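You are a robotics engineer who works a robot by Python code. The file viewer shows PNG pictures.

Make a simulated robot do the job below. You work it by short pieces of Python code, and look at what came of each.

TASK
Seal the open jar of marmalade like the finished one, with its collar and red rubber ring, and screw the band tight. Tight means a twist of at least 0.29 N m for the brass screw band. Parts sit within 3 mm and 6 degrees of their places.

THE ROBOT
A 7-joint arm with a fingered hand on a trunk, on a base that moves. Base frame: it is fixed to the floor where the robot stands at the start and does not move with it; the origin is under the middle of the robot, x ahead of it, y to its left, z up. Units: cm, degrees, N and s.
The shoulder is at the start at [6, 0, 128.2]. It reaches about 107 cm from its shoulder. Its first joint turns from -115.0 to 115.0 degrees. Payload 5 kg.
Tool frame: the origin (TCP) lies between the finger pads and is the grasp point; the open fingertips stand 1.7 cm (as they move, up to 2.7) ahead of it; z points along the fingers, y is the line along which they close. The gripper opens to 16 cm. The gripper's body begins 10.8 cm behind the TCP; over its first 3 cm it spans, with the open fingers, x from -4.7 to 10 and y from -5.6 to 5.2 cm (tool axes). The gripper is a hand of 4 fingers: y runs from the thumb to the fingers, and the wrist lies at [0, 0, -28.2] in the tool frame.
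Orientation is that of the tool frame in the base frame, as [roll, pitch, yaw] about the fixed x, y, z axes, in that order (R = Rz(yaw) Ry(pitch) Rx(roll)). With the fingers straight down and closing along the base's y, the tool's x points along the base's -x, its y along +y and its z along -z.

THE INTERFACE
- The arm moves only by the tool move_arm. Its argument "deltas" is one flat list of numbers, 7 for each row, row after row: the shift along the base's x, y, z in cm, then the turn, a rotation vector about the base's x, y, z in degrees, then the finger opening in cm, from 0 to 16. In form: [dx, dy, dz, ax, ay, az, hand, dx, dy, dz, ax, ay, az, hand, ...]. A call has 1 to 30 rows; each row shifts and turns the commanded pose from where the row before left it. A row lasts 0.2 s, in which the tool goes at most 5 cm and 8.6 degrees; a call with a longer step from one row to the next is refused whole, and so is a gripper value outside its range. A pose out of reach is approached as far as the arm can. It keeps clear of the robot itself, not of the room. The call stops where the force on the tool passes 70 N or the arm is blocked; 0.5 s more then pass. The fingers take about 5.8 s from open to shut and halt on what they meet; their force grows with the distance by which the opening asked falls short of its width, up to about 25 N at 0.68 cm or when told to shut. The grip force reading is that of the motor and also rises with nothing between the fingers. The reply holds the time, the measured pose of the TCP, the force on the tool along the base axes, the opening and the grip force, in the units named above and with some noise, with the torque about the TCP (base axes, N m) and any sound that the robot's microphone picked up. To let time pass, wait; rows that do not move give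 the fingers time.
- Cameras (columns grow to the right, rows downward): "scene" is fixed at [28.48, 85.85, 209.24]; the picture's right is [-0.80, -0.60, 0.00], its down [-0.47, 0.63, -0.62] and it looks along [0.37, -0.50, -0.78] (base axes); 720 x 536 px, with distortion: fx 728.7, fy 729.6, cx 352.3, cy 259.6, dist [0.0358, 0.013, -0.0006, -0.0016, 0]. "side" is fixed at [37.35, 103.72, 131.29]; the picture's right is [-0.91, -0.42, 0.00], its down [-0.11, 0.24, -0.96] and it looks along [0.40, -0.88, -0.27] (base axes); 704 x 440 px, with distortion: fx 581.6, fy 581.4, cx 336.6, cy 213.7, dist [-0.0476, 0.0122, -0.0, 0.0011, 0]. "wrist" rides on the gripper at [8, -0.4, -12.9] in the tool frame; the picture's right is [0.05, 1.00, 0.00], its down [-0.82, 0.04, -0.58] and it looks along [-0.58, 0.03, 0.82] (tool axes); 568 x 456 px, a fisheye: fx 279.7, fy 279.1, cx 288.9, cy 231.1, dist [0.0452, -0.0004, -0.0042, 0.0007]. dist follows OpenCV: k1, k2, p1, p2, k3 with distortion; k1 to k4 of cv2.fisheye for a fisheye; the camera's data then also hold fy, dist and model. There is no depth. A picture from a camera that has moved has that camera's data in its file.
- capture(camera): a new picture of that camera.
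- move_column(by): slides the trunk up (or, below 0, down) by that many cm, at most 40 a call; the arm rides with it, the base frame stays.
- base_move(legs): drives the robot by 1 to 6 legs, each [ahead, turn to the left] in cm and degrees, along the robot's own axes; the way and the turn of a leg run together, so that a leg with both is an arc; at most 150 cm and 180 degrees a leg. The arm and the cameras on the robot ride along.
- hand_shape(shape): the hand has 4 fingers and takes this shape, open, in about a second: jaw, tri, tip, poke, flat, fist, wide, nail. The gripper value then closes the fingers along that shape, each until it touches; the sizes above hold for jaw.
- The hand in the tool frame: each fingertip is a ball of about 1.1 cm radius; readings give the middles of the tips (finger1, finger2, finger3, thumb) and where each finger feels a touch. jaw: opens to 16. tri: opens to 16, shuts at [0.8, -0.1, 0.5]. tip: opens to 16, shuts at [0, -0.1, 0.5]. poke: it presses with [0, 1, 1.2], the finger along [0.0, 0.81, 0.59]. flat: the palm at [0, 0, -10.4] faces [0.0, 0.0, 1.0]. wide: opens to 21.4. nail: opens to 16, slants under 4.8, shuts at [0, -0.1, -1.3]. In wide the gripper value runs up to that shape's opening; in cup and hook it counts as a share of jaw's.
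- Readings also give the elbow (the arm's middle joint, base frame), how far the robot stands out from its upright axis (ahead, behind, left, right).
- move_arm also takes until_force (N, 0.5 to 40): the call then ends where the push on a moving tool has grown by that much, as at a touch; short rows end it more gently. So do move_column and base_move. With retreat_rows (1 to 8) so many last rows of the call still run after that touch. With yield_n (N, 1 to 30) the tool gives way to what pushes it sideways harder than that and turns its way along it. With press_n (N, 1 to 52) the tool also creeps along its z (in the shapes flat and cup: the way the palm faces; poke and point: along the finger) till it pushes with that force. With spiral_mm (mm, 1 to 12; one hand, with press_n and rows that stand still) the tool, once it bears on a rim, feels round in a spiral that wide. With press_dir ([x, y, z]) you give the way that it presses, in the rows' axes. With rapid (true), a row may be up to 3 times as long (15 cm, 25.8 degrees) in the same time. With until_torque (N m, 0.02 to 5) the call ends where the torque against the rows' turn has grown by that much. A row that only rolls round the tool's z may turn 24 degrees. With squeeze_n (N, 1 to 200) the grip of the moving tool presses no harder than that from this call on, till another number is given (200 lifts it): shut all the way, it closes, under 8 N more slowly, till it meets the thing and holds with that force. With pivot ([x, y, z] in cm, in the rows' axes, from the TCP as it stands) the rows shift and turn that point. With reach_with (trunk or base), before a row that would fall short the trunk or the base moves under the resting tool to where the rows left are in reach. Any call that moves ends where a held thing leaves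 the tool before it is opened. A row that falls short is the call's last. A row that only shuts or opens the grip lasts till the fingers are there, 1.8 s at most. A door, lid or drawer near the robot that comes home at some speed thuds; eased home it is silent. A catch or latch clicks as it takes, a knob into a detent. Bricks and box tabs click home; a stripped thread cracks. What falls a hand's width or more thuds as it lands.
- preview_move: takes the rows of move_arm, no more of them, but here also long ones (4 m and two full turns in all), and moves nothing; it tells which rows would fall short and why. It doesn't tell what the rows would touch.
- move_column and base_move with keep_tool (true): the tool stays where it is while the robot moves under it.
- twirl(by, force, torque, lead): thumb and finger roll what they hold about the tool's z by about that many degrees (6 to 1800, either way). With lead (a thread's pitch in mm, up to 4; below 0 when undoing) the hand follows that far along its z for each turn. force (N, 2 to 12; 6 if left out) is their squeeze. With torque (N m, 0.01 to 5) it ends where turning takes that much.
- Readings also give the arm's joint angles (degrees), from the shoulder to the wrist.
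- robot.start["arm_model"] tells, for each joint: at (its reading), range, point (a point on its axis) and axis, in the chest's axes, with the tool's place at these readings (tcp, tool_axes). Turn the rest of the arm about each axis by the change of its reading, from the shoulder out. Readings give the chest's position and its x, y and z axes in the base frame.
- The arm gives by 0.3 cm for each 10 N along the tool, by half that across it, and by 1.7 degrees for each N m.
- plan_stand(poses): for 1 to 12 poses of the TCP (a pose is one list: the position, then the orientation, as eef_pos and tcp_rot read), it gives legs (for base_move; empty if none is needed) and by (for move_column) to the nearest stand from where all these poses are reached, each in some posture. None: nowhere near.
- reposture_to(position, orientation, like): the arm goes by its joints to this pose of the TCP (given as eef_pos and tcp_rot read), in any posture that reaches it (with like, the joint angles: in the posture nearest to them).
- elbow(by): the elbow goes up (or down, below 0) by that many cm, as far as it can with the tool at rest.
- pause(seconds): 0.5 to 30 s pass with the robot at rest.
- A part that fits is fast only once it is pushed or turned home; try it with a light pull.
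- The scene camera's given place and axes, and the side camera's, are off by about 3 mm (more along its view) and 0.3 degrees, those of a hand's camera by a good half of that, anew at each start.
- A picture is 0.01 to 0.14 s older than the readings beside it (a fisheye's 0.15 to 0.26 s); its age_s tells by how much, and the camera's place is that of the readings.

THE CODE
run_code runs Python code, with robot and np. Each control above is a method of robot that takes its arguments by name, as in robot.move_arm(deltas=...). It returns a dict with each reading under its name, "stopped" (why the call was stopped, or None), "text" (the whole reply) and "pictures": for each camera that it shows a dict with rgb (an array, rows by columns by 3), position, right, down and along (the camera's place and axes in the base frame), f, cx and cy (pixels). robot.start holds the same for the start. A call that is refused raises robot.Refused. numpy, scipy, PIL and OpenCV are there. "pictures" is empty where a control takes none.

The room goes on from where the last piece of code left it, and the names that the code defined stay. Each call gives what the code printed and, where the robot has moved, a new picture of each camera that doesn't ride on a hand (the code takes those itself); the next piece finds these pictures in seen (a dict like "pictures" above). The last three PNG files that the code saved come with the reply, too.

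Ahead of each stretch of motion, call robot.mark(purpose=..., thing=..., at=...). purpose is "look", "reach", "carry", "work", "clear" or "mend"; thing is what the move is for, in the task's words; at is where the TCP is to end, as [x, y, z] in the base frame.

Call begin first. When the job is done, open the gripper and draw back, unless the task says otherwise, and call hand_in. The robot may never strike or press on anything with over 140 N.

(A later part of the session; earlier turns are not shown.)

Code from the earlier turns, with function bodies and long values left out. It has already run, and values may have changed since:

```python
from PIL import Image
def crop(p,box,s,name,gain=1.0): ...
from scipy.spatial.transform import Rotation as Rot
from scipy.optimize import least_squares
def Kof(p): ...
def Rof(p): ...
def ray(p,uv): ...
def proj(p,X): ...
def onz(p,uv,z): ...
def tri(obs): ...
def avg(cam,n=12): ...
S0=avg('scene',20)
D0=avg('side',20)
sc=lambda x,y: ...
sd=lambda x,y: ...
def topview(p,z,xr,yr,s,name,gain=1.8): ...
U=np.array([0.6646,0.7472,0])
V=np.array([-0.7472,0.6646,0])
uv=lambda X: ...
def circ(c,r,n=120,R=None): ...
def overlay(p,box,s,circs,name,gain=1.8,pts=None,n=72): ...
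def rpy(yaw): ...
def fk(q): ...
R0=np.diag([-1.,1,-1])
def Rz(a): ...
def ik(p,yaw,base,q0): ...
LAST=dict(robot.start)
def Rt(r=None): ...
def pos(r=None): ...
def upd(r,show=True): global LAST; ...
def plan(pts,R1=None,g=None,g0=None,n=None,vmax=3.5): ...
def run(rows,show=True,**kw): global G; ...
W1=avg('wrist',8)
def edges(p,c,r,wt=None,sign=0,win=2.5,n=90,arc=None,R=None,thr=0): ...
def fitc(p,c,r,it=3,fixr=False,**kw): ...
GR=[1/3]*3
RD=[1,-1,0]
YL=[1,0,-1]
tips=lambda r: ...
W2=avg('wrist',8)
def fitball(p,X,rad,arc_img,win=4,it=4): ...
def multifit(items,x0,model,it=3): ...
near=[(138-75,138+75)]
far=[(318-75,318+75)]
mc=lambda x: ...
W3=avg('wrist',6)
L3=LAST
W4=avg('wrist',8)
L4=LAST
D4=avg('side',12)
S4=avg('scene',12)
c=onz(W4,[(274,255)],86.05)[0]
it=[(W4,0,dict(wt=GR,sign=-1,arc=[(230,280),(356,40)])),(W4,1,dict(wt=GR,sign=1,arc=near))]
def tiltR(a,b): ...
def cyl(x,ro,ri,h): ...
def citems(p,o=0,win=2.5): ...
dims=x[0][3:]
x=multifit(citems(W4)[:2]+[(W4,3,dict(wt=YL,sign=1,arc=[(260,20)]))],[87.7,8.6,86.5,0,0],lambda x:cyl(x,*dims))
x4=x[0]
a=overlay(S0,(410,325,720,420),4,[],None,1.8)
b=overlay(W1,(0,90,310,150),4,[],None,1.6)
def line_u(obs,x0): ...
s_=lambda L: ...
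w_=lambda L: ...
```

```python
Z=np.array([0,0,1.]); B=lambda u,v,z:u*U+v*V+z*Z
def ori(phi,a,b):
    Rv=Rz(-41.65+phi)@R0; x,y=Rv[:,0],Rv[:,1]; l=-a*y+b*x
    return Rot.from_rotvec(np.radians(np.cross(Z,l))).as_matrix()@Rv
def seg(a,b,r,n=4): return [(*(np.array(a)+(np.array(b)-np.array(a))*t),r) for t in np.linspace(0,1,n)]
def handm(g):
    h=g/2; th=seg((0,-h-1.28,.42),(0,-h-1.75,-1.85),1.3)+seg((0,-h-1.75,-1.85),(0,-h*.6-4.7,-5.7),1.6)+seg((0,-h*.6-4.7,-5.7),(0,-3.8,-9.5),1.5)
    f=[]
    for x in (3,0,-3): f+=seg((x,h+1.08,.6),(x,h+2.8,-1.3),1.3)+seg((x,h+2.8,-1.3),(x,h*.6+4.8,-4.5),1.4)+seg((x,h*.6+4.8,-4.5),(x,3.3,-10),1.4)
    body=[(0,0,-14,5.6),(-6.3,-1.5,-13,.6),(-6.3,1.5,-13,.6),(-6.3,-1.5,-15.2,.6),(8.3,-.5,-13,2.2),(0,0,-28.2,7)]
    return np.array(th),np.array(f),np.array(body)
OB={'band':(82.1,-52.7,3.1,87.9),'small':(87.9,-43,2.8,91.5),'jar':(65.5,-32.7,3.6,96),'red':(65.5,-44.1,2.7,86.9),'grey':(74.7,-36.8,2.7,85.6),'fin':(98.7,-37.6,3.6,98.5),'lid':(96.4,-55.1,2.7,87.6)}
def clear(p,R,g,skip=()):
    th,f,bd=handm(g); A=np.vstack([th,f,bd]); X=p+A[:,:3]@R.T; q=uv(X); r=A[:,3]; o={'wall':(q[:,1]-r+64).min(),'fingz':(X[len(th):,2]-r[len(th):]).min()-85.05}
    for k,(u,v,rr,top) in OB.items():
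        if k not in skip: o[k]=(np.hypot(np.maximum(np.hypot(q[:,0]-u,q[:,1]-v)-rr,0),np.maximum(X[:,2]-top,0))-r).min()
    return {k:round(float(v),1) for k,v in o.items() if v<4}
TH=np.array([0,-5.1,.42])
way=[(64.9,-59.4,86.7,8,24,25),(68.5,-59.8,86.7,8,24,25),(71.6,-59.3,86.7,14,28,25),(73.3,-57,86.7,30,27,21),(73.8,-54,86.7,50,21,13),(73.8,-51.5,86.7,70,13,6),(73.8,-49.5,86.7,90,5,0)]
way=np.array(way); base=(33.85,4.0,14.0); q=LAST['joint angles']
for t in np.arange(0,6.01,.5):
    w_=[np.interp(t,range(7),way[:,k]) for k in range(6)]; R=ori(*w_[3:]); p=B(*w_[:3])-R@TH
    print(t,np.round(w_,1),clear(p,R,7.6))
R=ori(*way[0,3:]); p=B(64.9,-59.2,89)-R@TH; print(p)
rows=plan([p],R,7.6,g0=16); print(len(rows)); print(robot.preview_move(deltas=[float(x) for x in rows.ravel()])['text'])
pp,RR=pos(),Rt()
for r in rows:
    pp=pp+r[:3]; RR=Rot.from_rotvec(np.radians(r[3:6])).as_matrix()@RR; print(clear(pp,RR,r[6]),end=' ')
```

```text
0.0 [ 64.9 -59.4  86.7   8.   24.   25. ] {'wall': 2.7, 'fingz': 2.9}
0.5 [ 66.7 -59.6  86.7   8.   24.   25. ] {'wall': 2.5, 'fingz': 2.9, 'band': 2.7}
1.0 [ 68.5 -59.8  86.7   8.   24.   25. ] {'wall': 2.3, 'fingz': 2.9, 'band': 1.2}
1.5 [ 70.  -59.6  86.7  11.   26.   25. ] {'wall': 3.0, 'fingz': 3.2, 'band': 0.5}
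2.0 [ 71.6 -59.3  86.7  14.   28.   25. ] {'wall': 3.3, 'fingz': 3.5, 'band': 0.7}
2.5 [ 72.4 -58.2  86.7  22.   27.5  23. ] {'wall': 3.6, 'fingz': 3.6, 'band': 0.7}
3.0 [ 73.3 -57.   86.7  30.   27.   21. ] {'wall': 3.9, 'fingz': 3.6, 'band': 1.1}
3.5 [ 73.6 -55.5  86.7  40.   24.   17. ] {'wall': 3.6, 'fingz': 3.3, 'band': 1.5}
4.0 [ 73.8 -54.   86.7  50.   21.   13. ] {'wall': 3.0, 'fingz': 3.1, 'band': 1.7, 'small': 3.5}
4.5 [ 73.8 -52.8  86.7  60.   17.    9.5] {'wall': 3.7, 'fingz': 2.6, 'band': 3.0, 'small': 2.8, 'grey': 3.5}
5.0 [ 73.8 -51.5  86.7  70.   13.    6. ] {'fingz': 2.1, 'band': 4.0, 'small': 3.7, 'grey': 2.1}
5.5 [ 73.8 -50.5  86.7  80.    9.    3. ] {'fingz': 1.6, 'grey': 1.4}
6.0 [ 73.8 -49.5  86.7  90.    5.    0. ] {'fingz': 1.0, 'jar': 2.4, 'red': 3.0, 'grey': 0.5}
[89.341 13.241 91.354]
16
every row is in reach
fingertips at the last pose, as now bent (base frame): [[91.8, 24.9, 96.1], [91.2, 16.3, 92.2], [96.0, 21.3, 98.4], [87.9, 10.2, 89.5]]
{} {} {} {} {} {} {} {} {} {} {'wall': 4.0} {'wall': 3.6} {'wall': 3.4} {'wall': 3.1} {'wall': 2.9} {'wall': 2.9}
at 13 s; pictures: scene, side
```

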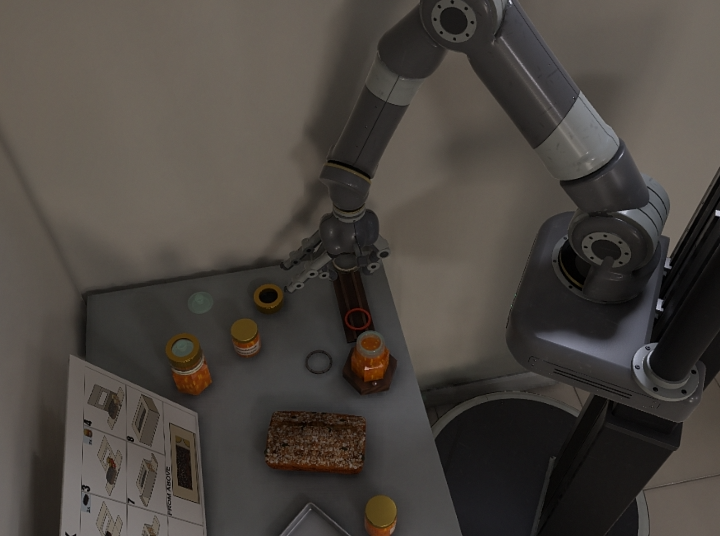

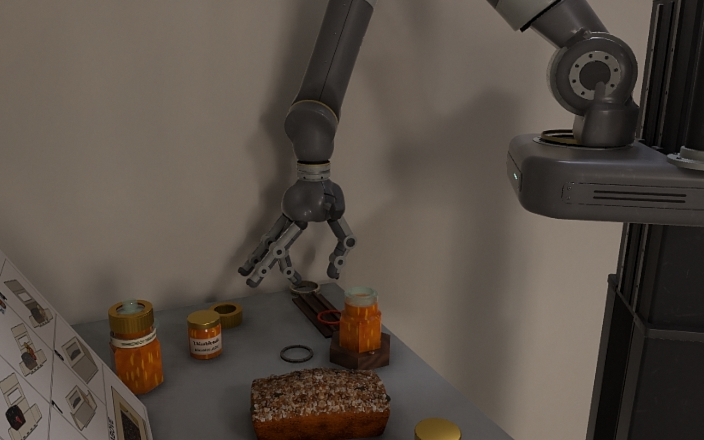

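```python
way=np.array([(64.9,-59.4,86.75,8,28,23),(68.5,-59.8,86.75,8,30,23),(71.6,-59.3,86.75,14,32,23),(73.3,-57,86.75,30,29,22),(73.8,-54,86.75,50,21,14),(73.8,-52,86.75,68,14,7),(73.8,-50.5,86.75,82,9,3)])
R=ori(*way[0,3:]); p=B(64.9,-59.2,89)-R@TH
robot.mark(purpose='mend',thing='collar',at=[float(x) for x in B(73.8,-52,86.8)])
upd(robot.hand_shape(shape='jaw'),False); G=16.
rows=plan([p],R,7.6); run(np.vstack([rows,[0,0,0,0,0,0,7.6]]))
W5=avg('wrist',6); L5=LAST; D5=avg('side',6)
print('thumb',uv(tips(L5)[3]),tips(L5)[:,2])
overlay(W5,(80,60,440,330),3,cyl([87.66,8.6,86.25,0,0],3.09,2.63,1.2)[:2],'a.png',1.6,pts=tips(L5))
overlay(D5,(230,200,390,330),7,[],'b.png',1.8)
```

```text
clock: 17.4
eef_pos: [89.28, 13.21, 91.67]
tcp_rot: [150.5, 22.1, 140.6]
contact_force: [1.0, -0.1, 0.0]
ft_torque: [-0.02, 0.02, 0.01]
finger_gap: 7.74
grip_force: 0.2
shape: jaw
fingertips: [[2.98, 4.77, 0.57], [0.0, 4.88, 0.58], [-3.03, 4.88, 0.58], [0.01, -5.24, 0.4]]
joint angles: [8.7, 43.2, -0.8, 136.7, -2.1, -42.2, -27.6]
elbow: [68.98, 8.38, 154.21]
joints allow a turn about the tool's z of: [310.0, -250.0]
trunk travel left (down, up): [-89.1, 9.9]
robot x, y, heading: [34.21, 4.04, 14.1]
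stands out: [62.2, 30.2, 34.5, 34.5]
chest position: [34.13, 4.09, 128.17]
chest axes: [[0.9704, 0.2417, -0.0001], [-0.2417, 0.9704, -0.0001], [0.0001, 0.0002, 1.0]] 

thumb [[ 64.889 -59.194]] [92.265 93.429 94.569 88.953]
at 17 s; pictures: scene, side, a.png, b.png
```

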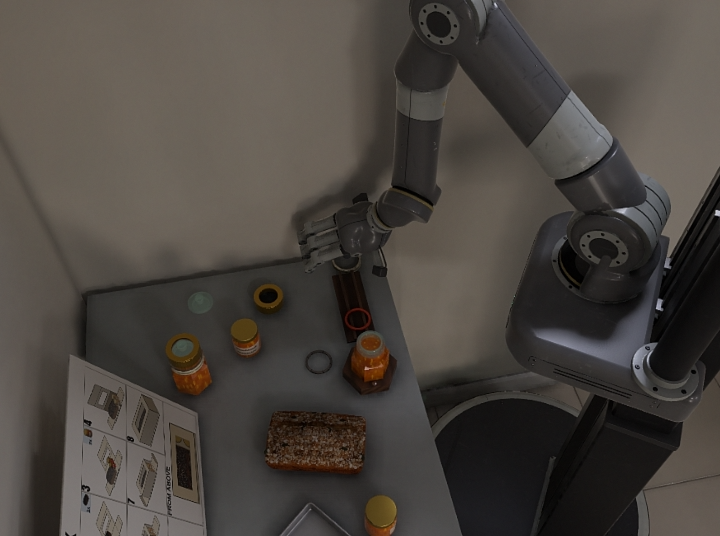

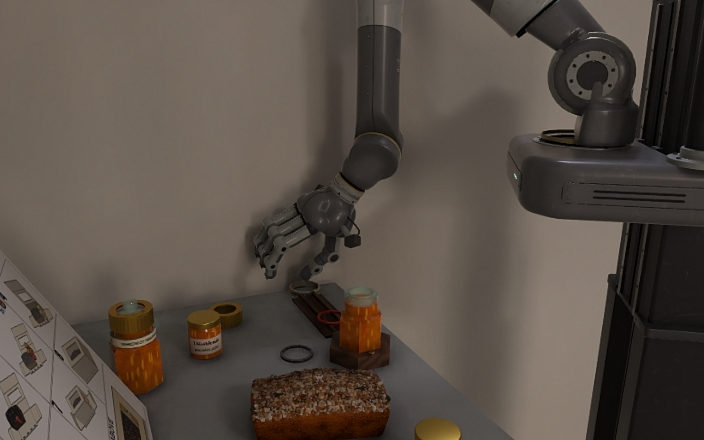

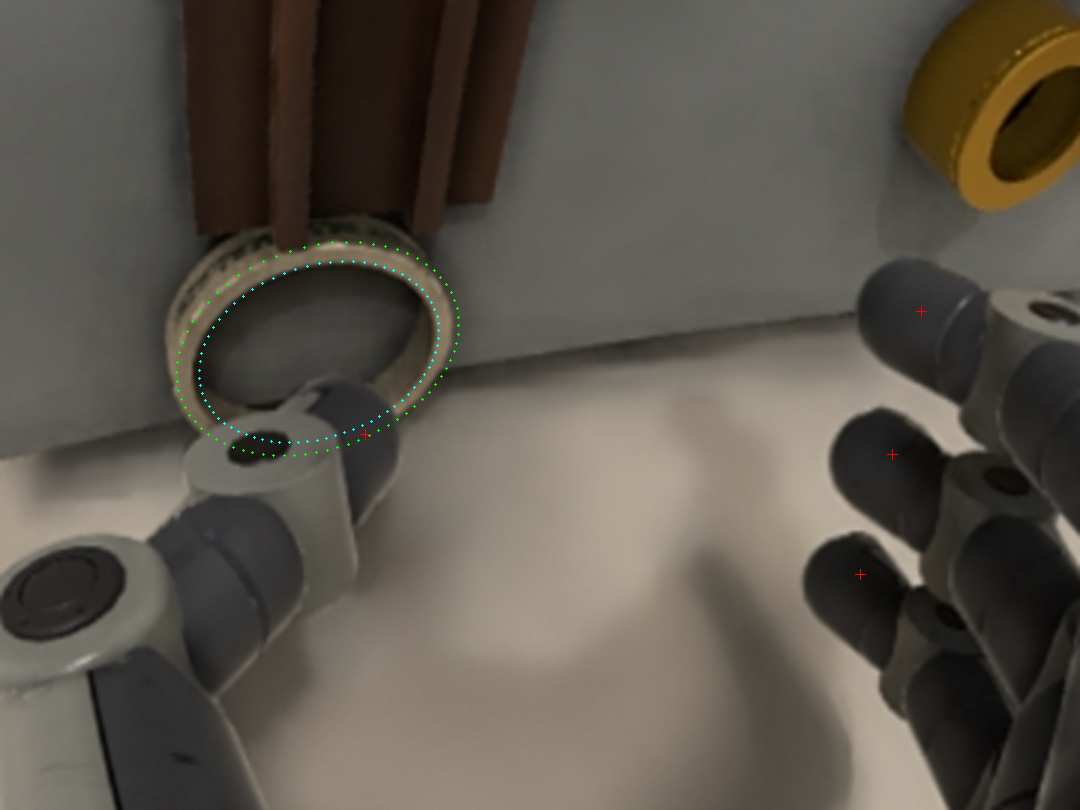

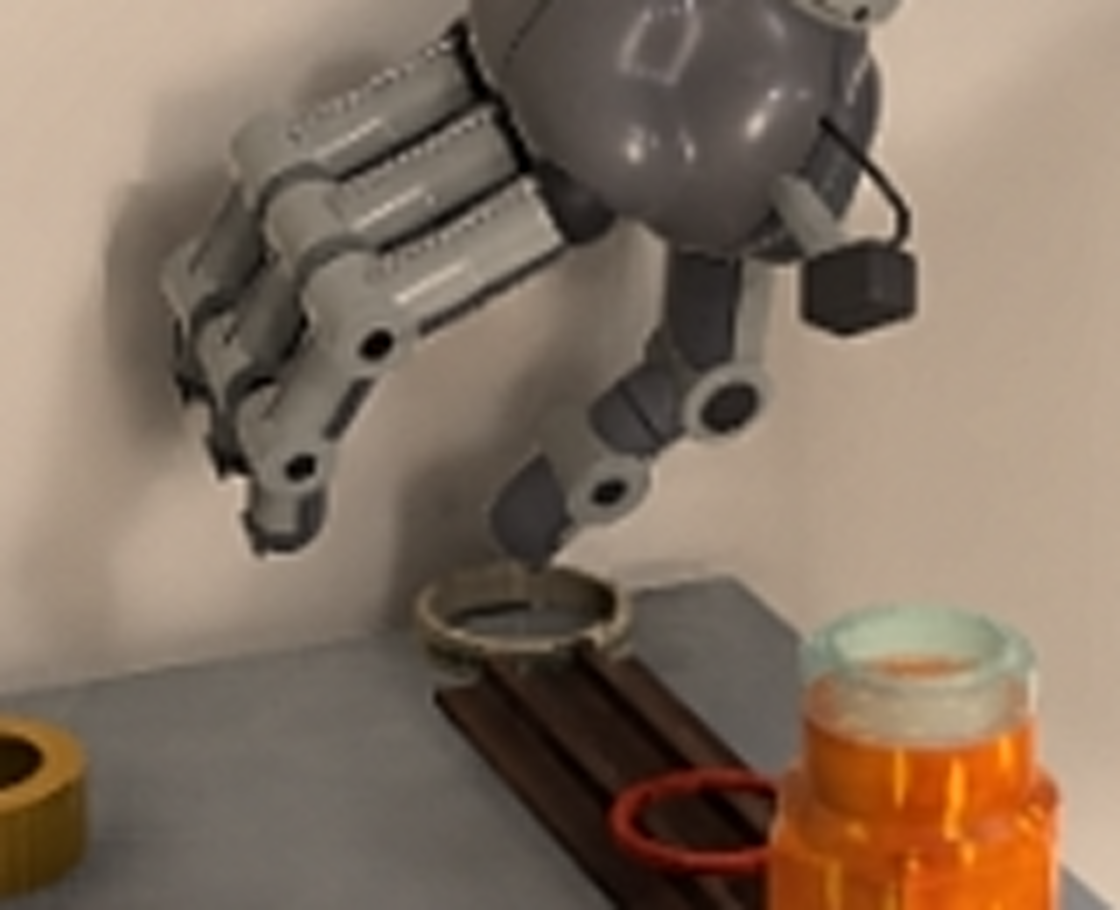

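```python
from scipy.interpolate import PchipInterpolator
TH=np.array([0,-5.17,.41])
def poserows(poses,g):
    pp,RR=pos(),Rt(); rows=[]
    for i,(p,R) in enumerate(poses):
        rows.append([*(p-pp),*np.degrees(Rot.from_matrix(R@RR.T).as_rotvec()),g if np.isscalar(g) else g[i]]); pp,RR=p,R
    return np.array(rows)
def thumbpath(w,n):
    w=np.array(w,float); f=PchipInterpolator(np.arange(len(w)),w); out=[]
    for t in np.linspace(0,len(w)-1,n+1)[1:]:
        a=f(t); R=ori(*a[3:]); out.append((B(*a[:3])-R@TH,R))
    return out
way[:,2]=86.65
ps=thumbpath([(64.9,-59.2,89,8,28,23),(65.2,-59.5,86.65,8,28,23),way[1],way[2]],16)
print([clear(p,R,7.6) for p,R in ps[-6:]])
run(poserows(ps,7.6),until_force=7)
W6=avg('wrist',6); L6=LAST; D6=avg('side',6)
print('thumb',uv(tips(L6)[3]),tips(L6)[:,2])
overlay(W6,(80,60,440,330),3,[],'a.png',1.6)
overlay(D6,(200,210,360,340),7,[],'b.png',1.8)
```

```text
[{'wall': 2.3, 'fingz': 3.9, 'band': 2.0}, {'wall': 2.4, 'fingz': 4.0, 'band': 1.7}, {'wall': 2.6, 'band': 1.5}, {'wall': 2.6, 'band': 1.4}, {'wall': 2.6, 'band': 1.3}, {'wall': 2.6, 'band': 1.4}]
clock: 21.5
eef_pos: [93.26, 18.0, 89.75]
tcp_rot: [146.7, 21.7, 145.6]
contact_force: [0.0, -0.1, 0.0]
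ft_torque: [-0.03, 0.02, -0.01]
finger_gap: 7.65
grip_force: 0.1
shape: jaw
fingertips: [[2.97, 4.98, 0.61], [0.0, 4.88, 0.58], [-2.98, 4.92, 0.68], [-0.07, -5.02, 0.37]]
joint angles: [9.5, 48.9, 2.4, 128.4, -8.3, -41.9, -26.5]
elbow: [71.61, 8.26, 150.7]
joints allow a turn about the tool's z of: [300.0, -250.0]
trunk travel left (down, up): [-89.1, 9.9]
robot x, y, heading: [34.21, 4.04, 14.1]
stands out: [67.0, 30.2, 34.5, 34.5]
chest position: [34.14, 4.08, 128.17]
chest axes: [[0.9704, 0.2417, -0.0002], [-0.2417, 0.9704, -0.0001], [0.0001, 0.0001, 1.0]] 

thumb [[ 71.621 -59.414]] [90.719 91.789 92.834 86.928]
at 22 s; pictures: scene, side, a.png, b.png
```

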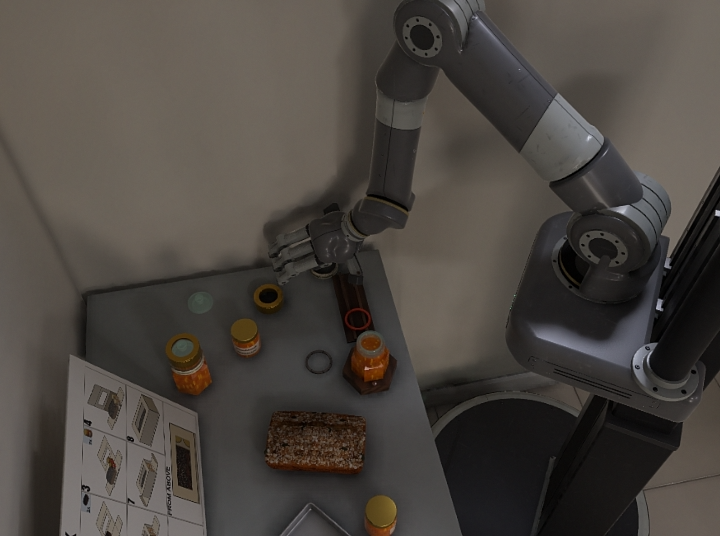

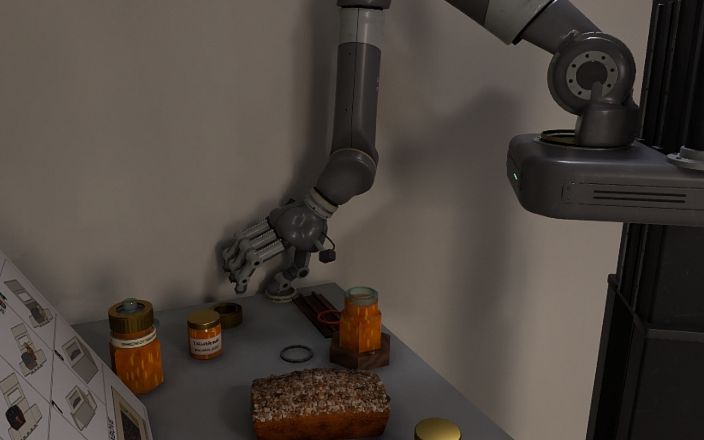

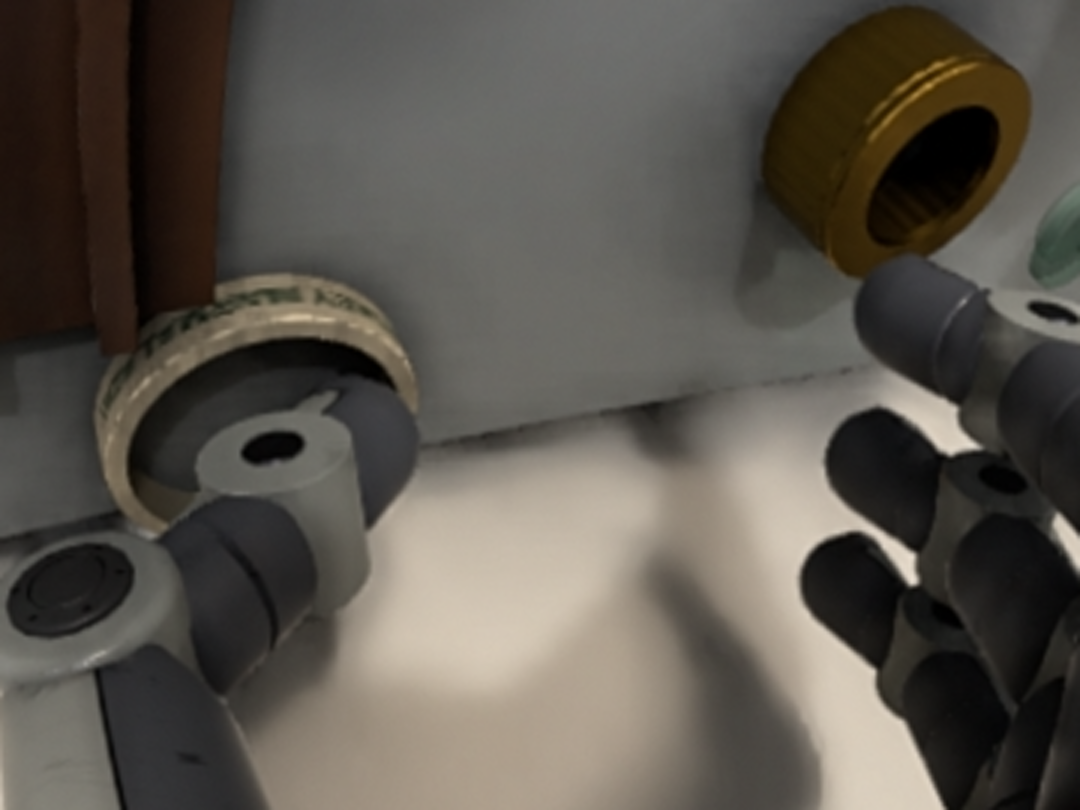

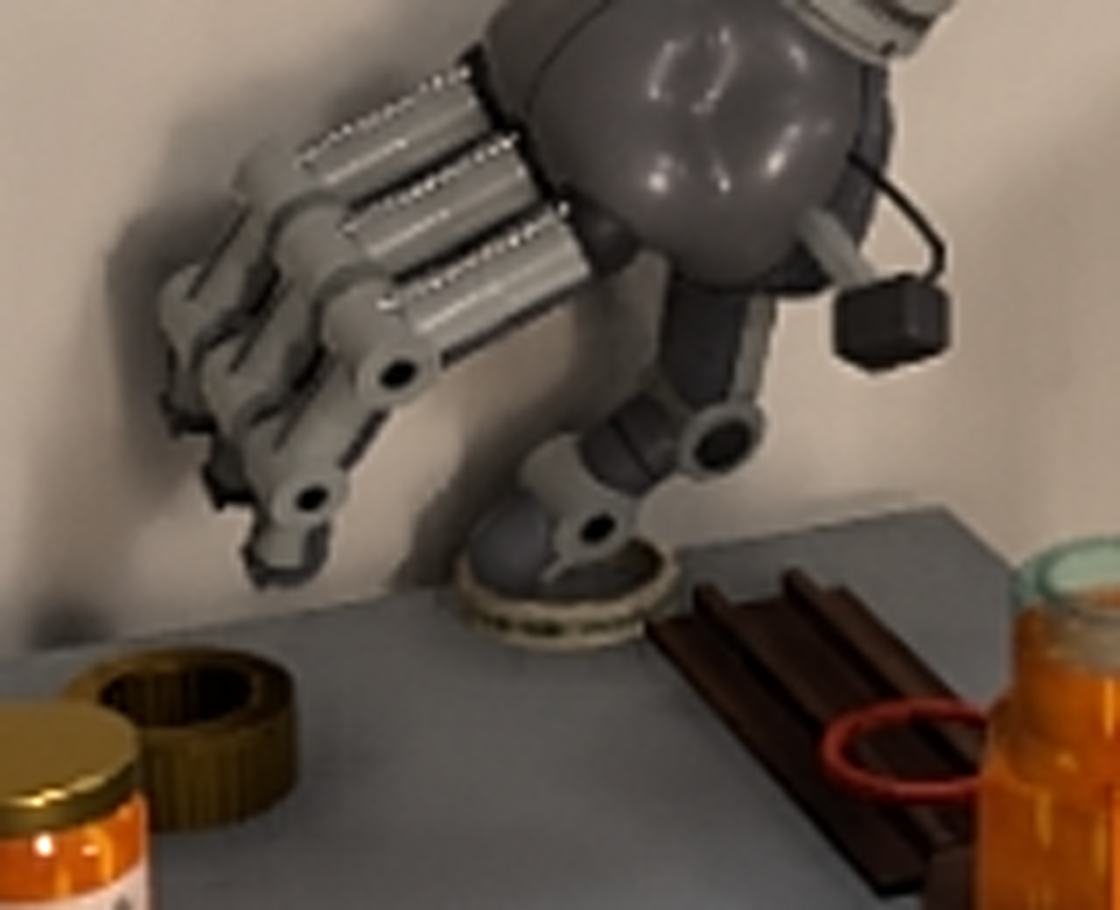

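```python
def lean(phi,lu,lv): return Rot.from_rotvec(np.radians(np.cross(Z,lu*U+lv*V))).as_matrix()@Rz(-41.65+phi)@R0
zt=-Rt()[:,2]; ang=np.degrees(np.arccos(zt[2])); l0=uv(zt)[0]; l0=l0/np.linalg.norm(l0)*ang; print(l0)
def tpath(w,n):
    w=np.array(w,float); f=PchipInterpolator(np.arange(len(w)),w); out=[]
    for t in np.linspace(0,len(w)-1,n+1)[1:]:
        a=f(t); R=lean(*a[3:]); out.append((B(*a[:3])-R@TH,R))
    return out
psA=tpath([(71.6,-59.4,86.85,14,*l0),(73.5,-56.6,86.75,17,-35,16),(73.8,-53.3,86.75,20,-33,15),(73.8,-50,86.75,24,-31,14)],12)
psB=tpath([(73.8,-50,86.75,24,-31,14),(73.6,-50.6,89.8,30,-27,14),(73,-52.5,90.6,52,-17,9.5),(73.3,-55,90.2,76,-6,3.5),(73.8,-56.6,89.2,90,0,0)],16)
for p,R in psA+psB: print(clear(p,R,7.6))
rows=poserows(psA+psB,7.6); print(np.linalg.norm(rows[:,3:6],axis=1).max()); print(robot.preview_move(deltas=[float(x) for x in rows.ravel()])['text'])
```

```text
[-36.177  14.707]
{'wall': 3.4, 'band': 1.3}
{'fingz': 4.0, 'band': 1.1}
{'fingz': 3.8, 'band': 1.0}
{'fingz': 3.7, 'band': 0.8}
{'fingz': 3.6, 'band': 0.7}
{'fingz': 3.5, 'band': 0.9, 'small': 3.4}
{'fingz': 3.4, 'band': 1.4, 'small': 2.8, 'jar': 3.6}
{'fingz': 3.2, 'band': 1.7, 'small': 2.4, 'jar': 2.9}
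{'fingz': 3.1, 'band': 1.8, 'small': 2.1, 'jar': 2.1}
{'fingz': 3.0, 'band': 2.2, 'small': 2.0, 'jar': 1.4}
{'fingz': 2.9, 'band': 2.6, 'small': 1.9, 'jar': 0.6}
{'fingz': 2.7, 'band': 2.7, 'small': 1.6, 'jar': -0.1}
{'fingz': 3.6, 'band': 3.6, 'small': 1.9, 'jar': 0.2}
{'small': 2.2, 'jar': 0.8}
{'small': 2.4, 'jar': 1.4}
{'small': 2.5, 'jar': 1.8}
{'small': 2.7, 'jar': 2.2}
{'small': 2.9, 'jar': 2.9}
{'fingz': 3.9, 'small': 2.8, 'jar': 3.9}
{'fingz': 3.6, 'band': 3.9, 'small': 2.7}
{'fingz': 3.3, 'band': 3.7, 'small': 2.9}
{'fingz': 3.1, 'band': 3.6, 'small': 3.4}
{'fingz': 3.0, 'band': 3.6}
{'fingz': 3.0, 'band': 3.6, 'red': 4.0}
{'fingz': 3.0, 'band': 3.7, 'red': 3.4}
{'fingz': 2.9, 'band': 3.8, 'red': 3.0}
{'fingz': 2.8, 'band': 3.8, 'red': 2.7}
{'wall': 4.0, 'fingz': 2.7, 'band': 3.8, 'red': 2.5}
7.3637743123541854
every row is in reach
fingertips at the last pose, as now bent (base frame): [[81.7, 22.0, 89.0], [83.7, 24.2, 89.0], [85.7, 26.5, 88.9], [91.1, 17.6, 89.1]]
at 22 s; pictures: scene, side
```

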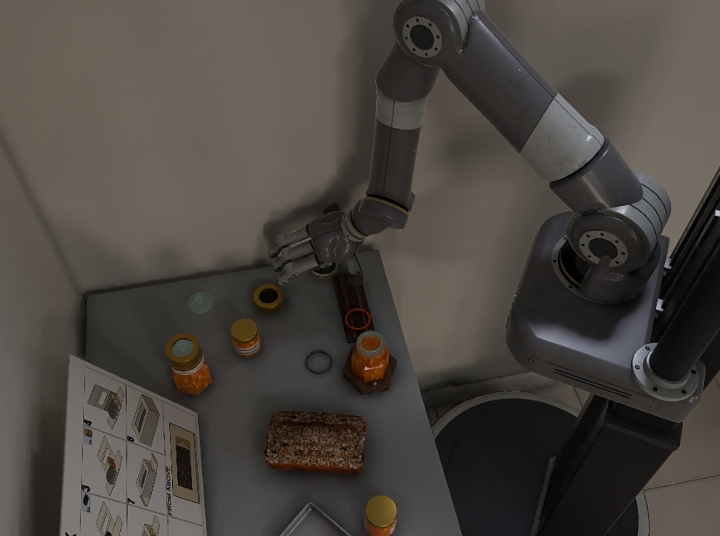

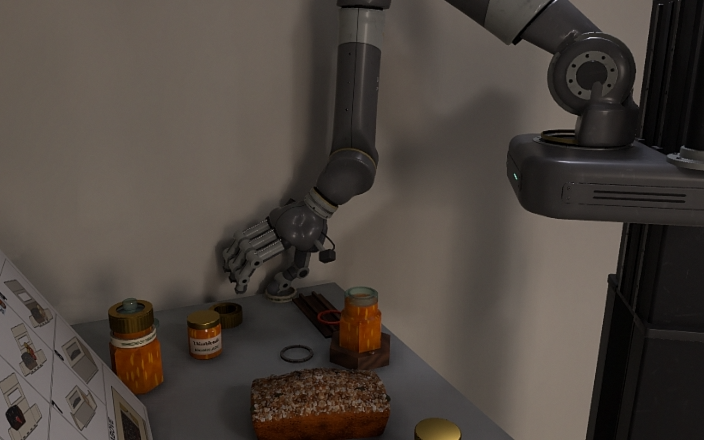

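```python
psA=tpath([(71.6,-59.4,86.85,14,*l0),(73.5,-56.6,86.8,18,-37,13),(73.8,-53.6,86.75,26,-34,9),(73.8,-50.6,86.75,38,-30,7)],12)
psB=tpath([(73.8,-50.6,86.75,38,-30,7),(73.6,-51.2,89.8,44,-26,10),(73,-53,90.8,60,-16,9),(73.3,-55.3,90.2,79,-6,3.5),(73.8,-57.1,89.2,90,0,0)],16)
cl=[clear(p,R,7.6) for p,R in psA+psB]; mins={k:min(c.get(k,4) for c in cl) for k in ['wall','fingz']+list(OB)}; print(mins)
rows=poserows(psA+psB,7.6)
if min(mins.values())>=0.9:
    run(np.vstack([rows,[0,0,0,0,0,0,7.6]]))
    W7=avg('wrist',8); L7=LAST; D7=avg('side',6); S7=avg('scene',6)
    overlay(W7,(80,0,480,300),3,[],'a.png',1.6,pts=tips(L7))
    overlay(D7,(200,210,360,340),7,[],'b.png',1.8)
```

```text
{'wall': 3.2, 'fingz': 2.3, 'band': 1.3, 'small': 1.9, 'jar': 1.3, 'red': 2.7, 'grey': 3.9, 'fin': 4, 'lid': 4}
clock: 27.6
eef_pos: [87.63, 20.53, 89.51]
tcp_rot: [179.4, 0.1, -131.6]
contact_force: [0.2, -0.1, -0.2]
ft_torque: [0.01, -0.01, -0.01]
finger_gap: 7.65
grip_force: 0.2
shape: jaw
fingertips: [[2.97, 4.98, 0.61], [0.0, 4.88, 0.58], [-2.98, 4.92, 0.68], [-0.07, -5.02, 0.37]]
joint angles: [15.3, 49.1, 22.1, 109.8, -44.0, 32.9, -100.9]
elbow: [71.77, 6.35, 150.8]
joints allow a turn about the tool's z of: [360.0, -80.0]
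trunk travel left (down, up): [-89.1, 9.9]
robot x, y, heading: [34.21, 4.04, 14.1]
stands out: [62.5, 30.2, 34.5, 34.5]
chest position: [34.12, 4.07, 128.17]
chest axes: [[0.9704, 0.2417, 0.0], [-0.2417, 0.9704, 0.0], [0.0, 0.0, 1.0]]
at 28 s; pictures: scene, side, a.png, b.png
```

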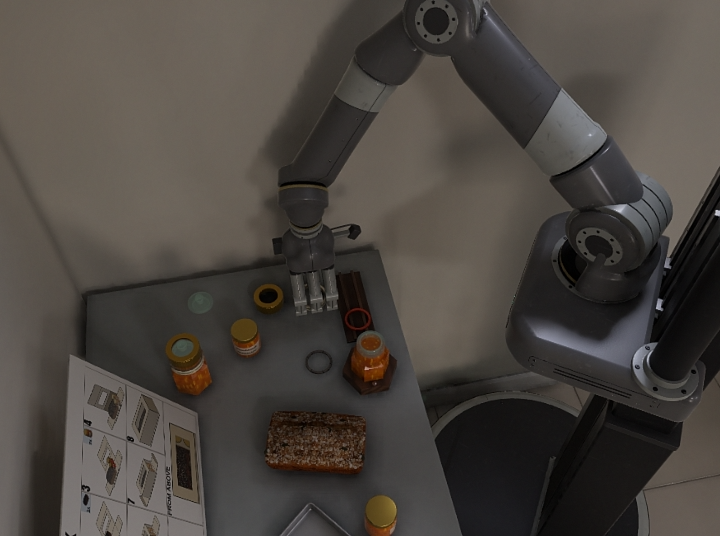

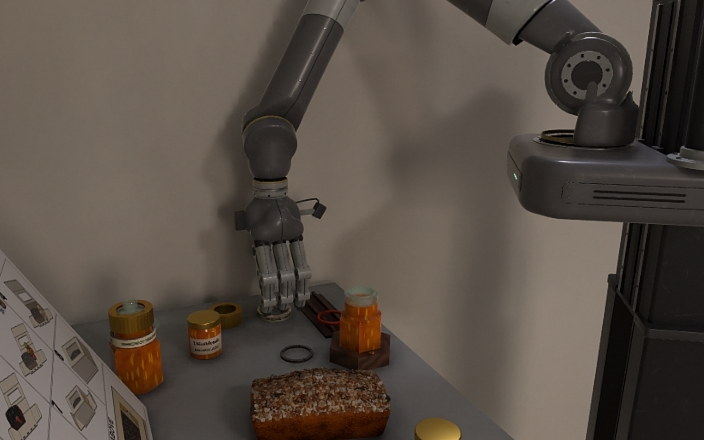

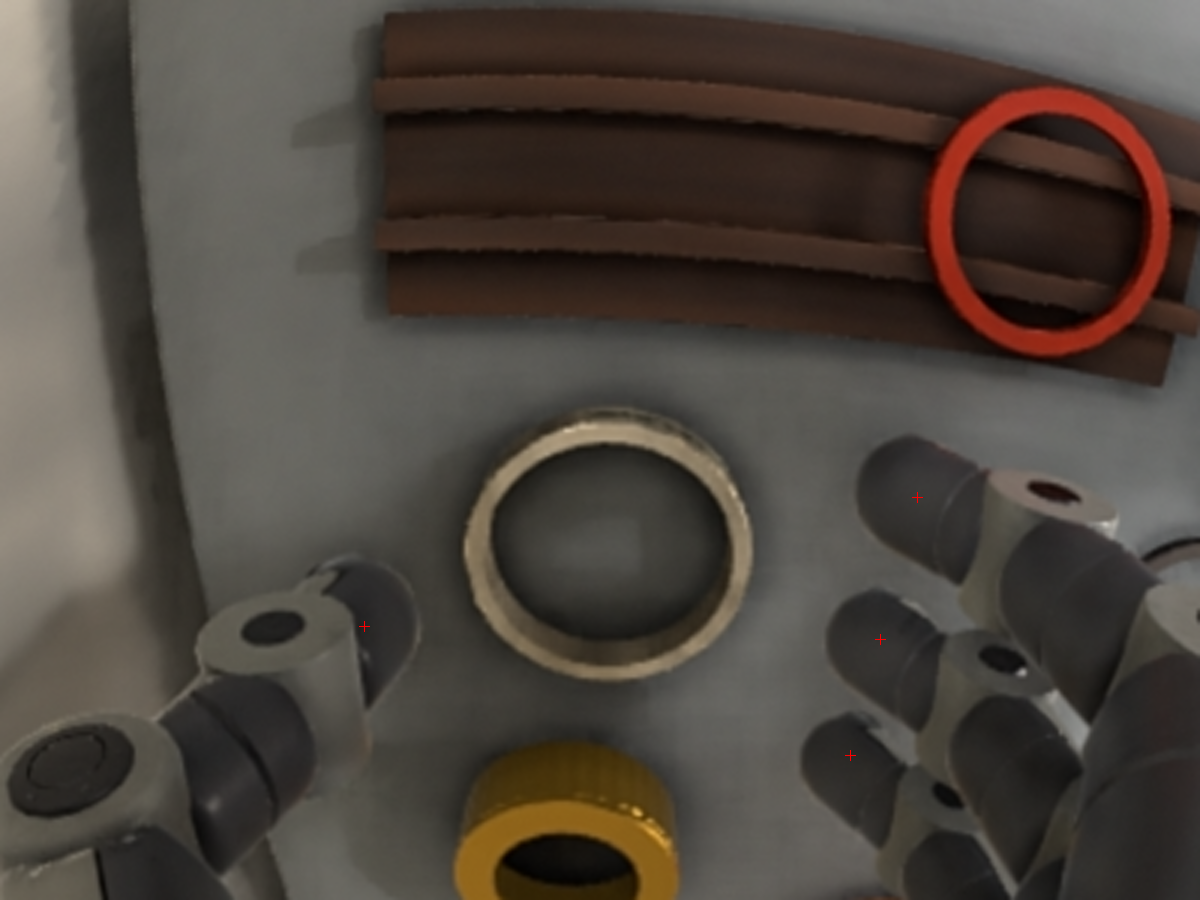

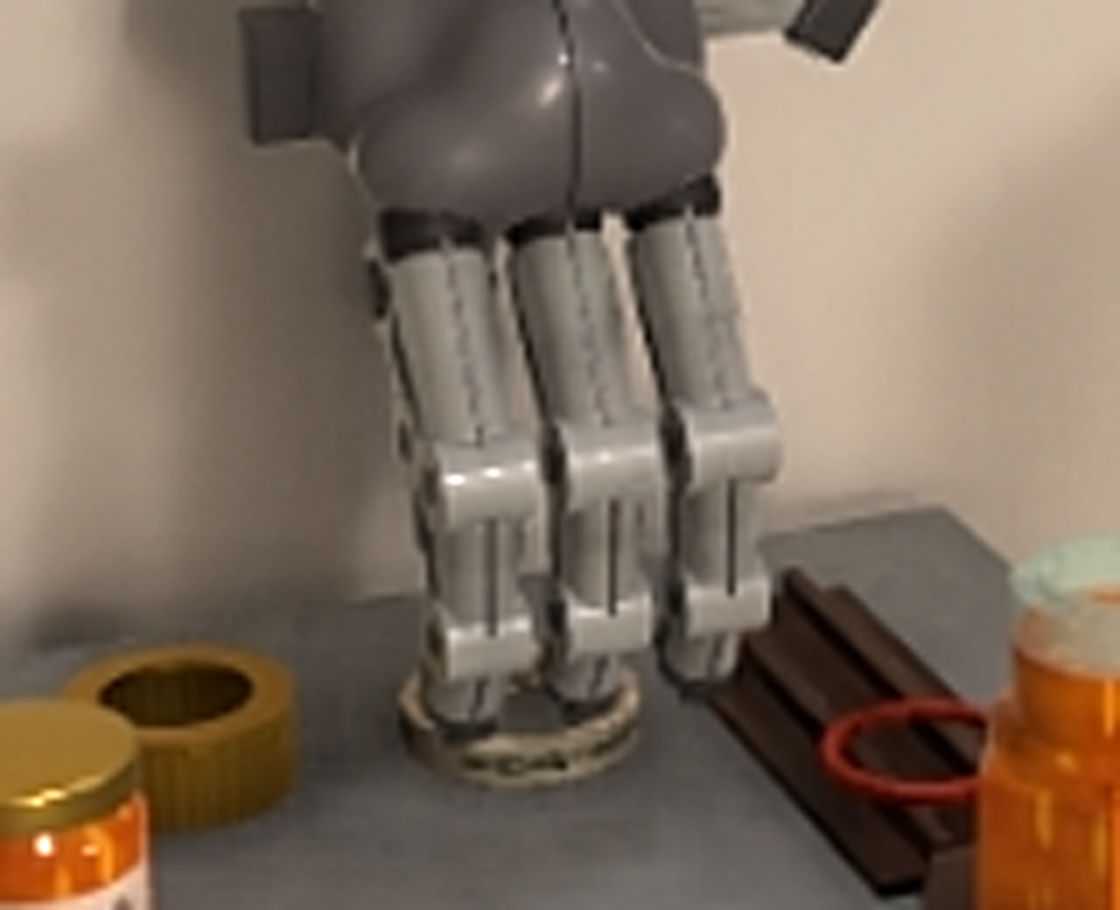

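```python
def camaz(p,c): d=p['position']-np.array(c[:3]); return np.degrees(np.arctan2(d[1],d[0]))
def collarfit(p,x0,win=3,half=70,free=True):
    a=camaz(p,x0); nr=[(a-half,a+half)]; fr=[(a+180-half,a+180+half)]
    it=[(p,0,dict(wt=GR,sign=-1,arc=fr,win=win)),(p,1,dict(wt=GR,sign=1,arc=nr,win=win)),(p,2,dict(wt=GR,sign=-1,arc=nr,win=1.2)),(p,3,dict(wt=GR,sign=1,arc=[(a+145,a+215)],win=win))]
    return multifit(it[:2],x0[:3],lambda x:cyl([*x,0,0],*dims))
c=onz(W7,[(283,183)],86.25)[0]
x7=collarfit(W7,c,half=85); print(x7,uv(x7[0]),uv(pos()))
a=fitc(W7,(76.4,19.55,86.6),2.63,wt=RD,sign=-1,win=4,thr=5);b=fitc(W7,(76.4,19.55,86.6),2.1,wt=RD,sign=1,win=4,thr=5);print(a,b,uv((a[0]+b[0])/2),'W2',uv(np.array([76.43,19.59,0])))
CT=np.array([8.0,-.5,-12.9]); RC=np.array([[5.2,99.87,-.1],[-81.6,4.27,-57.66],[-57.57,3.05,81.7]])/100
def toolof(p):
    R=Rof(p).T@RC; u_,_,vt=np.linalg.svd(R); R=u_@vt; return p['position']-R@CT,R
for p,L in ((W3,L3),(W4,L4),(W5,L5),(W6,L6),(W7,L7)): print('cam in tool',Rt(L).T@(p['position']-pos(L)))
for p,L in ((W5,L5),(W6,L6),(W7,L7)):
    t,R=toolof(p); T=t+np.array(L['fingertips'])@R.T
    for i,rad,arc in ((0,1.0,[(140,280)]),(1,1.0,[(140,280)]),(2,1.0,[(140,280)]),(3,1.2,[(285,20)])):
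        try:
            X,r,sd_,e=fitball(p,T[i]-R[:,1]*.15,rad,arc,win=3); print(i,R.T@(X-T[i]),round(r,3),round(sd_,2),len(e))
        except Exception as e: print(i,e)
overlay(W7,(380,20,480,130),9,[],'a.png',1.5)
overlay(W7,(225,125,340,235),9,cyl([*x7[0],0,0],*dims[:2],1.2),'b.png',1.5)
```

```text
(array([87.86 , 20.181, 86.335]), 0.299, [42, 42]) [[ 73.471 -52.237]] [[ 73.579 -51.833]]
(array([76.464, 19.606, 86.6  ]), 2.655, 0.011, 90) (array([76.465, 19.601, 86.6  ]), 2.164, 0.02, 90) [[ 65.466 -44.106]] W2 [[ 65.433 -44.089]]
cam in tool [  7.925  -0.379 -13.093]
cam in tool [  7.973  -0.445 -12.765]
cam in tool [  7.915  -0.668 -13.012]
cam in tool [  7.925  -0.562 -12.886]
cam in tool [  7.974  -0.451 -12.989]
0 [ 0.109 -0.026 -0.007] 0.978 0.21 47
1 [ 0.019 -0.026 -0.038] 1.037 0.18 47
2 [ 0.019 -0.011 -0.039] 1.049 0.31 47
3 [ 0.066 -0.214  0.016] 1.059 0.34 32
0 [ 0.029 -0.396  0.105] 0.83 0.45 38
1 [ 0.001 -0.101 -0.018] 1.049 0.15 47
2 [-0.071 -0.087 -0.083] 1.065 0.22 47
3 [ 0.12  -0.614 -0.1  ] 1.619 0.66 26
0 [ 0.094 -0.174  0.044] 1.019 0.19 47
1 [ 0.015 -0.151  0.009] 0.979 0.18 47
2 [-0.058 -0.137 -0.052] 1.0 0.32 47
3 [ 0.065 -0.253  0.003] 1.197 0.27 32
at 28 s; pictures: a.png, b.png
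```

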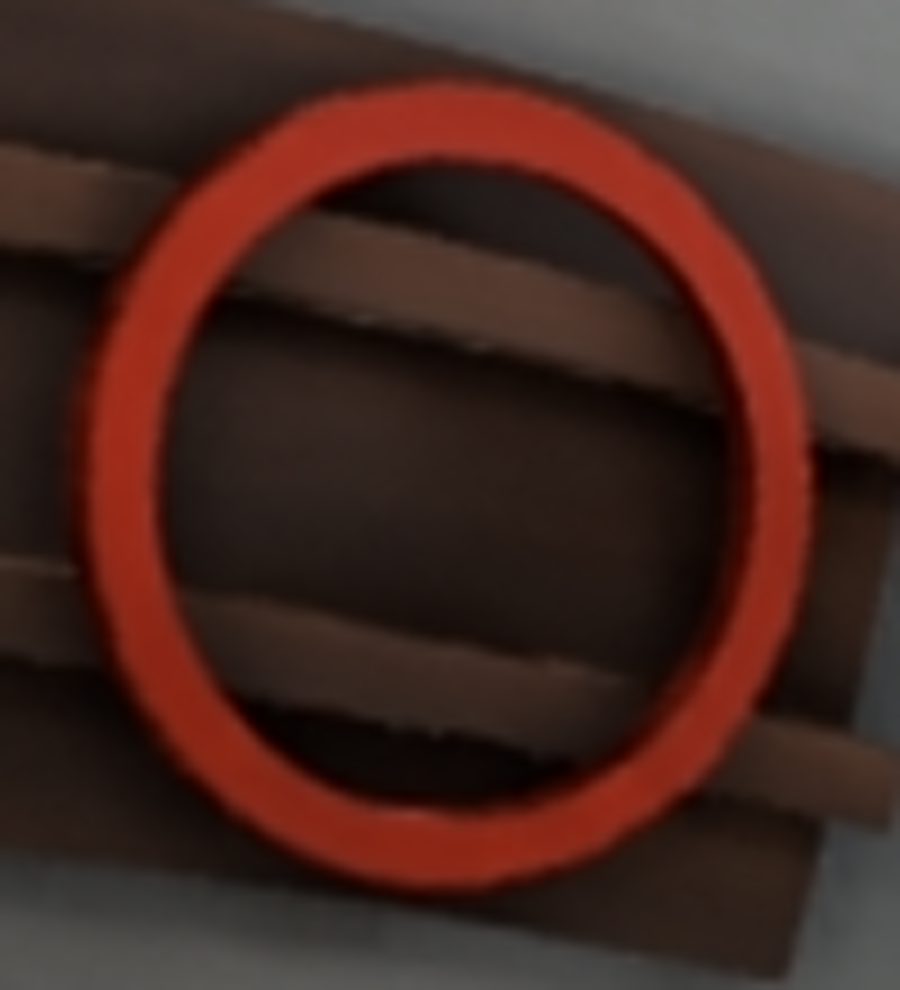

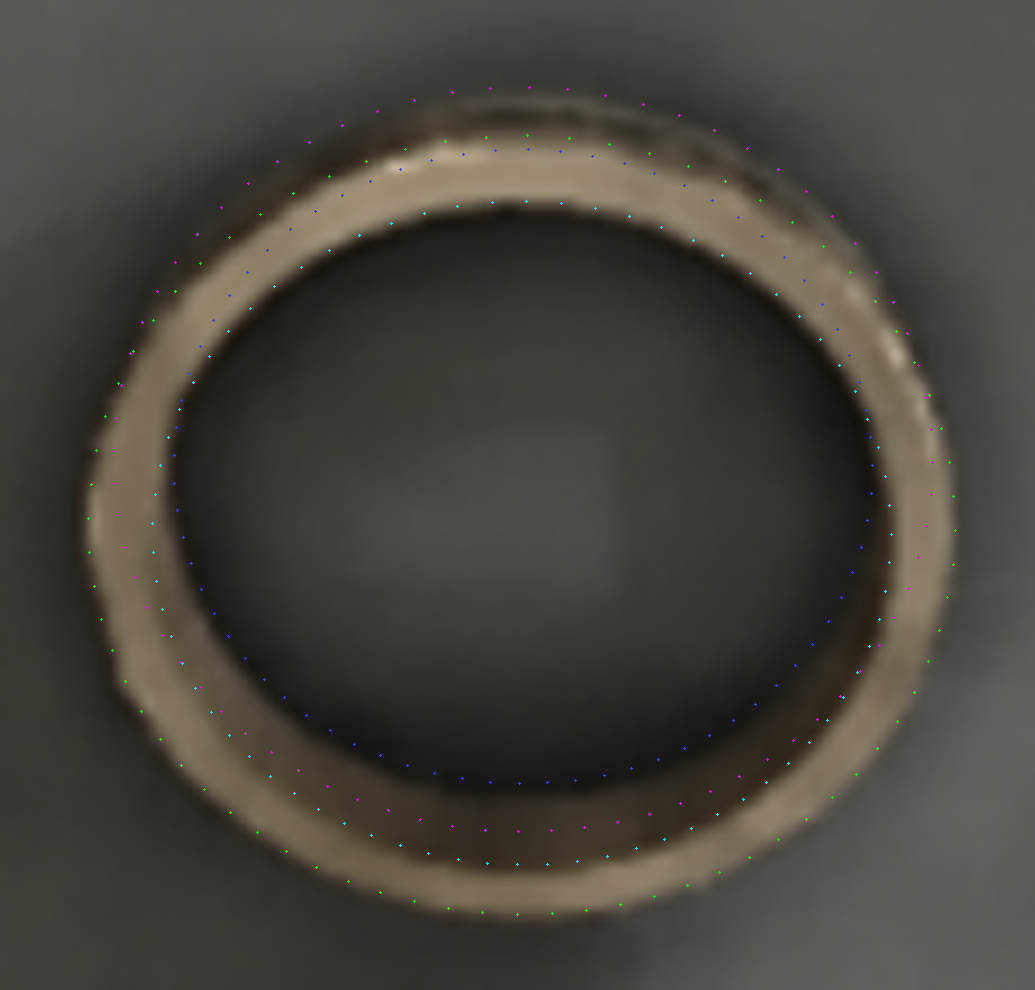

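```python
R90=lean(90,0,0)
robot.mark(purpose='mend',thing='collar',at=[float(x) for x in B(73.5,-52.07,86.8)])
t,_=toolof(W7); d=B(73.52,-52.07,87.3)-t
rows=np.vstack([plan([pos()+d],R90,7.0,n=5),[[0,0,-.1,0,0,0,7.0]]*9])
run(rows,until_force=2)
run([[0,0,0,0,0,0,0]]*3,squeeze_n=5)
W8=avg('wrist',6); L8=LAST; D8=avg('side',6)
overlay(W8,(150,100,430,300),4,[],'a.png',1.6,pts=tips(L8))
overlay(D8,(230,270,320,340),11,[],'b.png',1.9)
```

```text
clock: 30.4
eef_pos: [87.81, 20.43, 86.91]
tcp_rot: [179.8, -0.1, -131.5]
contact_force: [-1.2, -0.7, -0.3]
ft_torque: [0.03, -0.02, -0.01]
finger_gap: 6.99
grip_force: 0.0
shape: jaw
fingertips: [[3.11, 4.66, 0.56], [0.01, 4.58, 0.58], [-2.98, 4.48, 0.71], [0.02, -4.66, 0.38]]
touch: [-, -, [-3.07, 4.59, 1.84], -]
joint angles: [13.5, 52.1, 19.8, 108.7, -45.1, 30.0, -98.4]
elbow: [72.83, 7.29, 149.25]
joints allow a turn about the tool's z of: [360.0, -90.0]
trunk travel left (down, up): [-89.1, 9.9]
robot x, y, heading: [34.21, 4.04, 14.1]
stands out: [62.5, 30.2, 34.5, 34.5]
chest position: [34.13, 4.07, 128.17]
chest axes: [[0.9704, 0.2417, 0.0], [-0.2417, 0.9704, 0.0], [0.0, 0.0, 1.0]]
stopped in row 11: the force on the tool changed by as much as was asked; the commanded pose now lies on the row's line, as far along as the tool got 

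clock: 32.8
eef_pos: [87.81, 20.43, 86.91]
tcp_rot: [-179.7, -0.1, -131.6]
contact_force: [0.8, -0.3, 1.4]
mean force: [0.13, -0.04, 1.47]
ft_torque: [0.0, -0.01, 0.01]
finger_gap: 4.78
grip_force: 5.5
shape: jaw
fingertips: [[3.01, 2.48, 0.63], [-0.06, 3.93, 0.62], [-2.94, 2.45, 0.61], [-0.03, -3.96, 0.37]]
touch: [[2.29, 1.95, 0.69], [0.02, 3.12, 0.78], [-2.34, 1.89, 0.75], [-0.2, -3.0, 0.69]]
joint angles: [12.8, 51.9, 19.3, 108.9, -45.4, 29.8, -97.7]
elbow: [72.45, 7.88, 149.31]
joints allow a turn about the tool's z of: [360.0, -90.0]
trunk travel left (down, up): [-89.1, 9.9]
robot x, y, heading: [34.21, 4.04, 14.1]
stands out: [62.3, 30.2, 34.5, 34.5]
chest position: [34.13, 4.07, 128.17]
chest axes: [[0.9704, 0.2417, 0.0], [-0.2417, 0.9704, 0.0], [0.0, 0.0001, 1.0]]
at 33 s; pictures: scene, side, a.png, b.png
```

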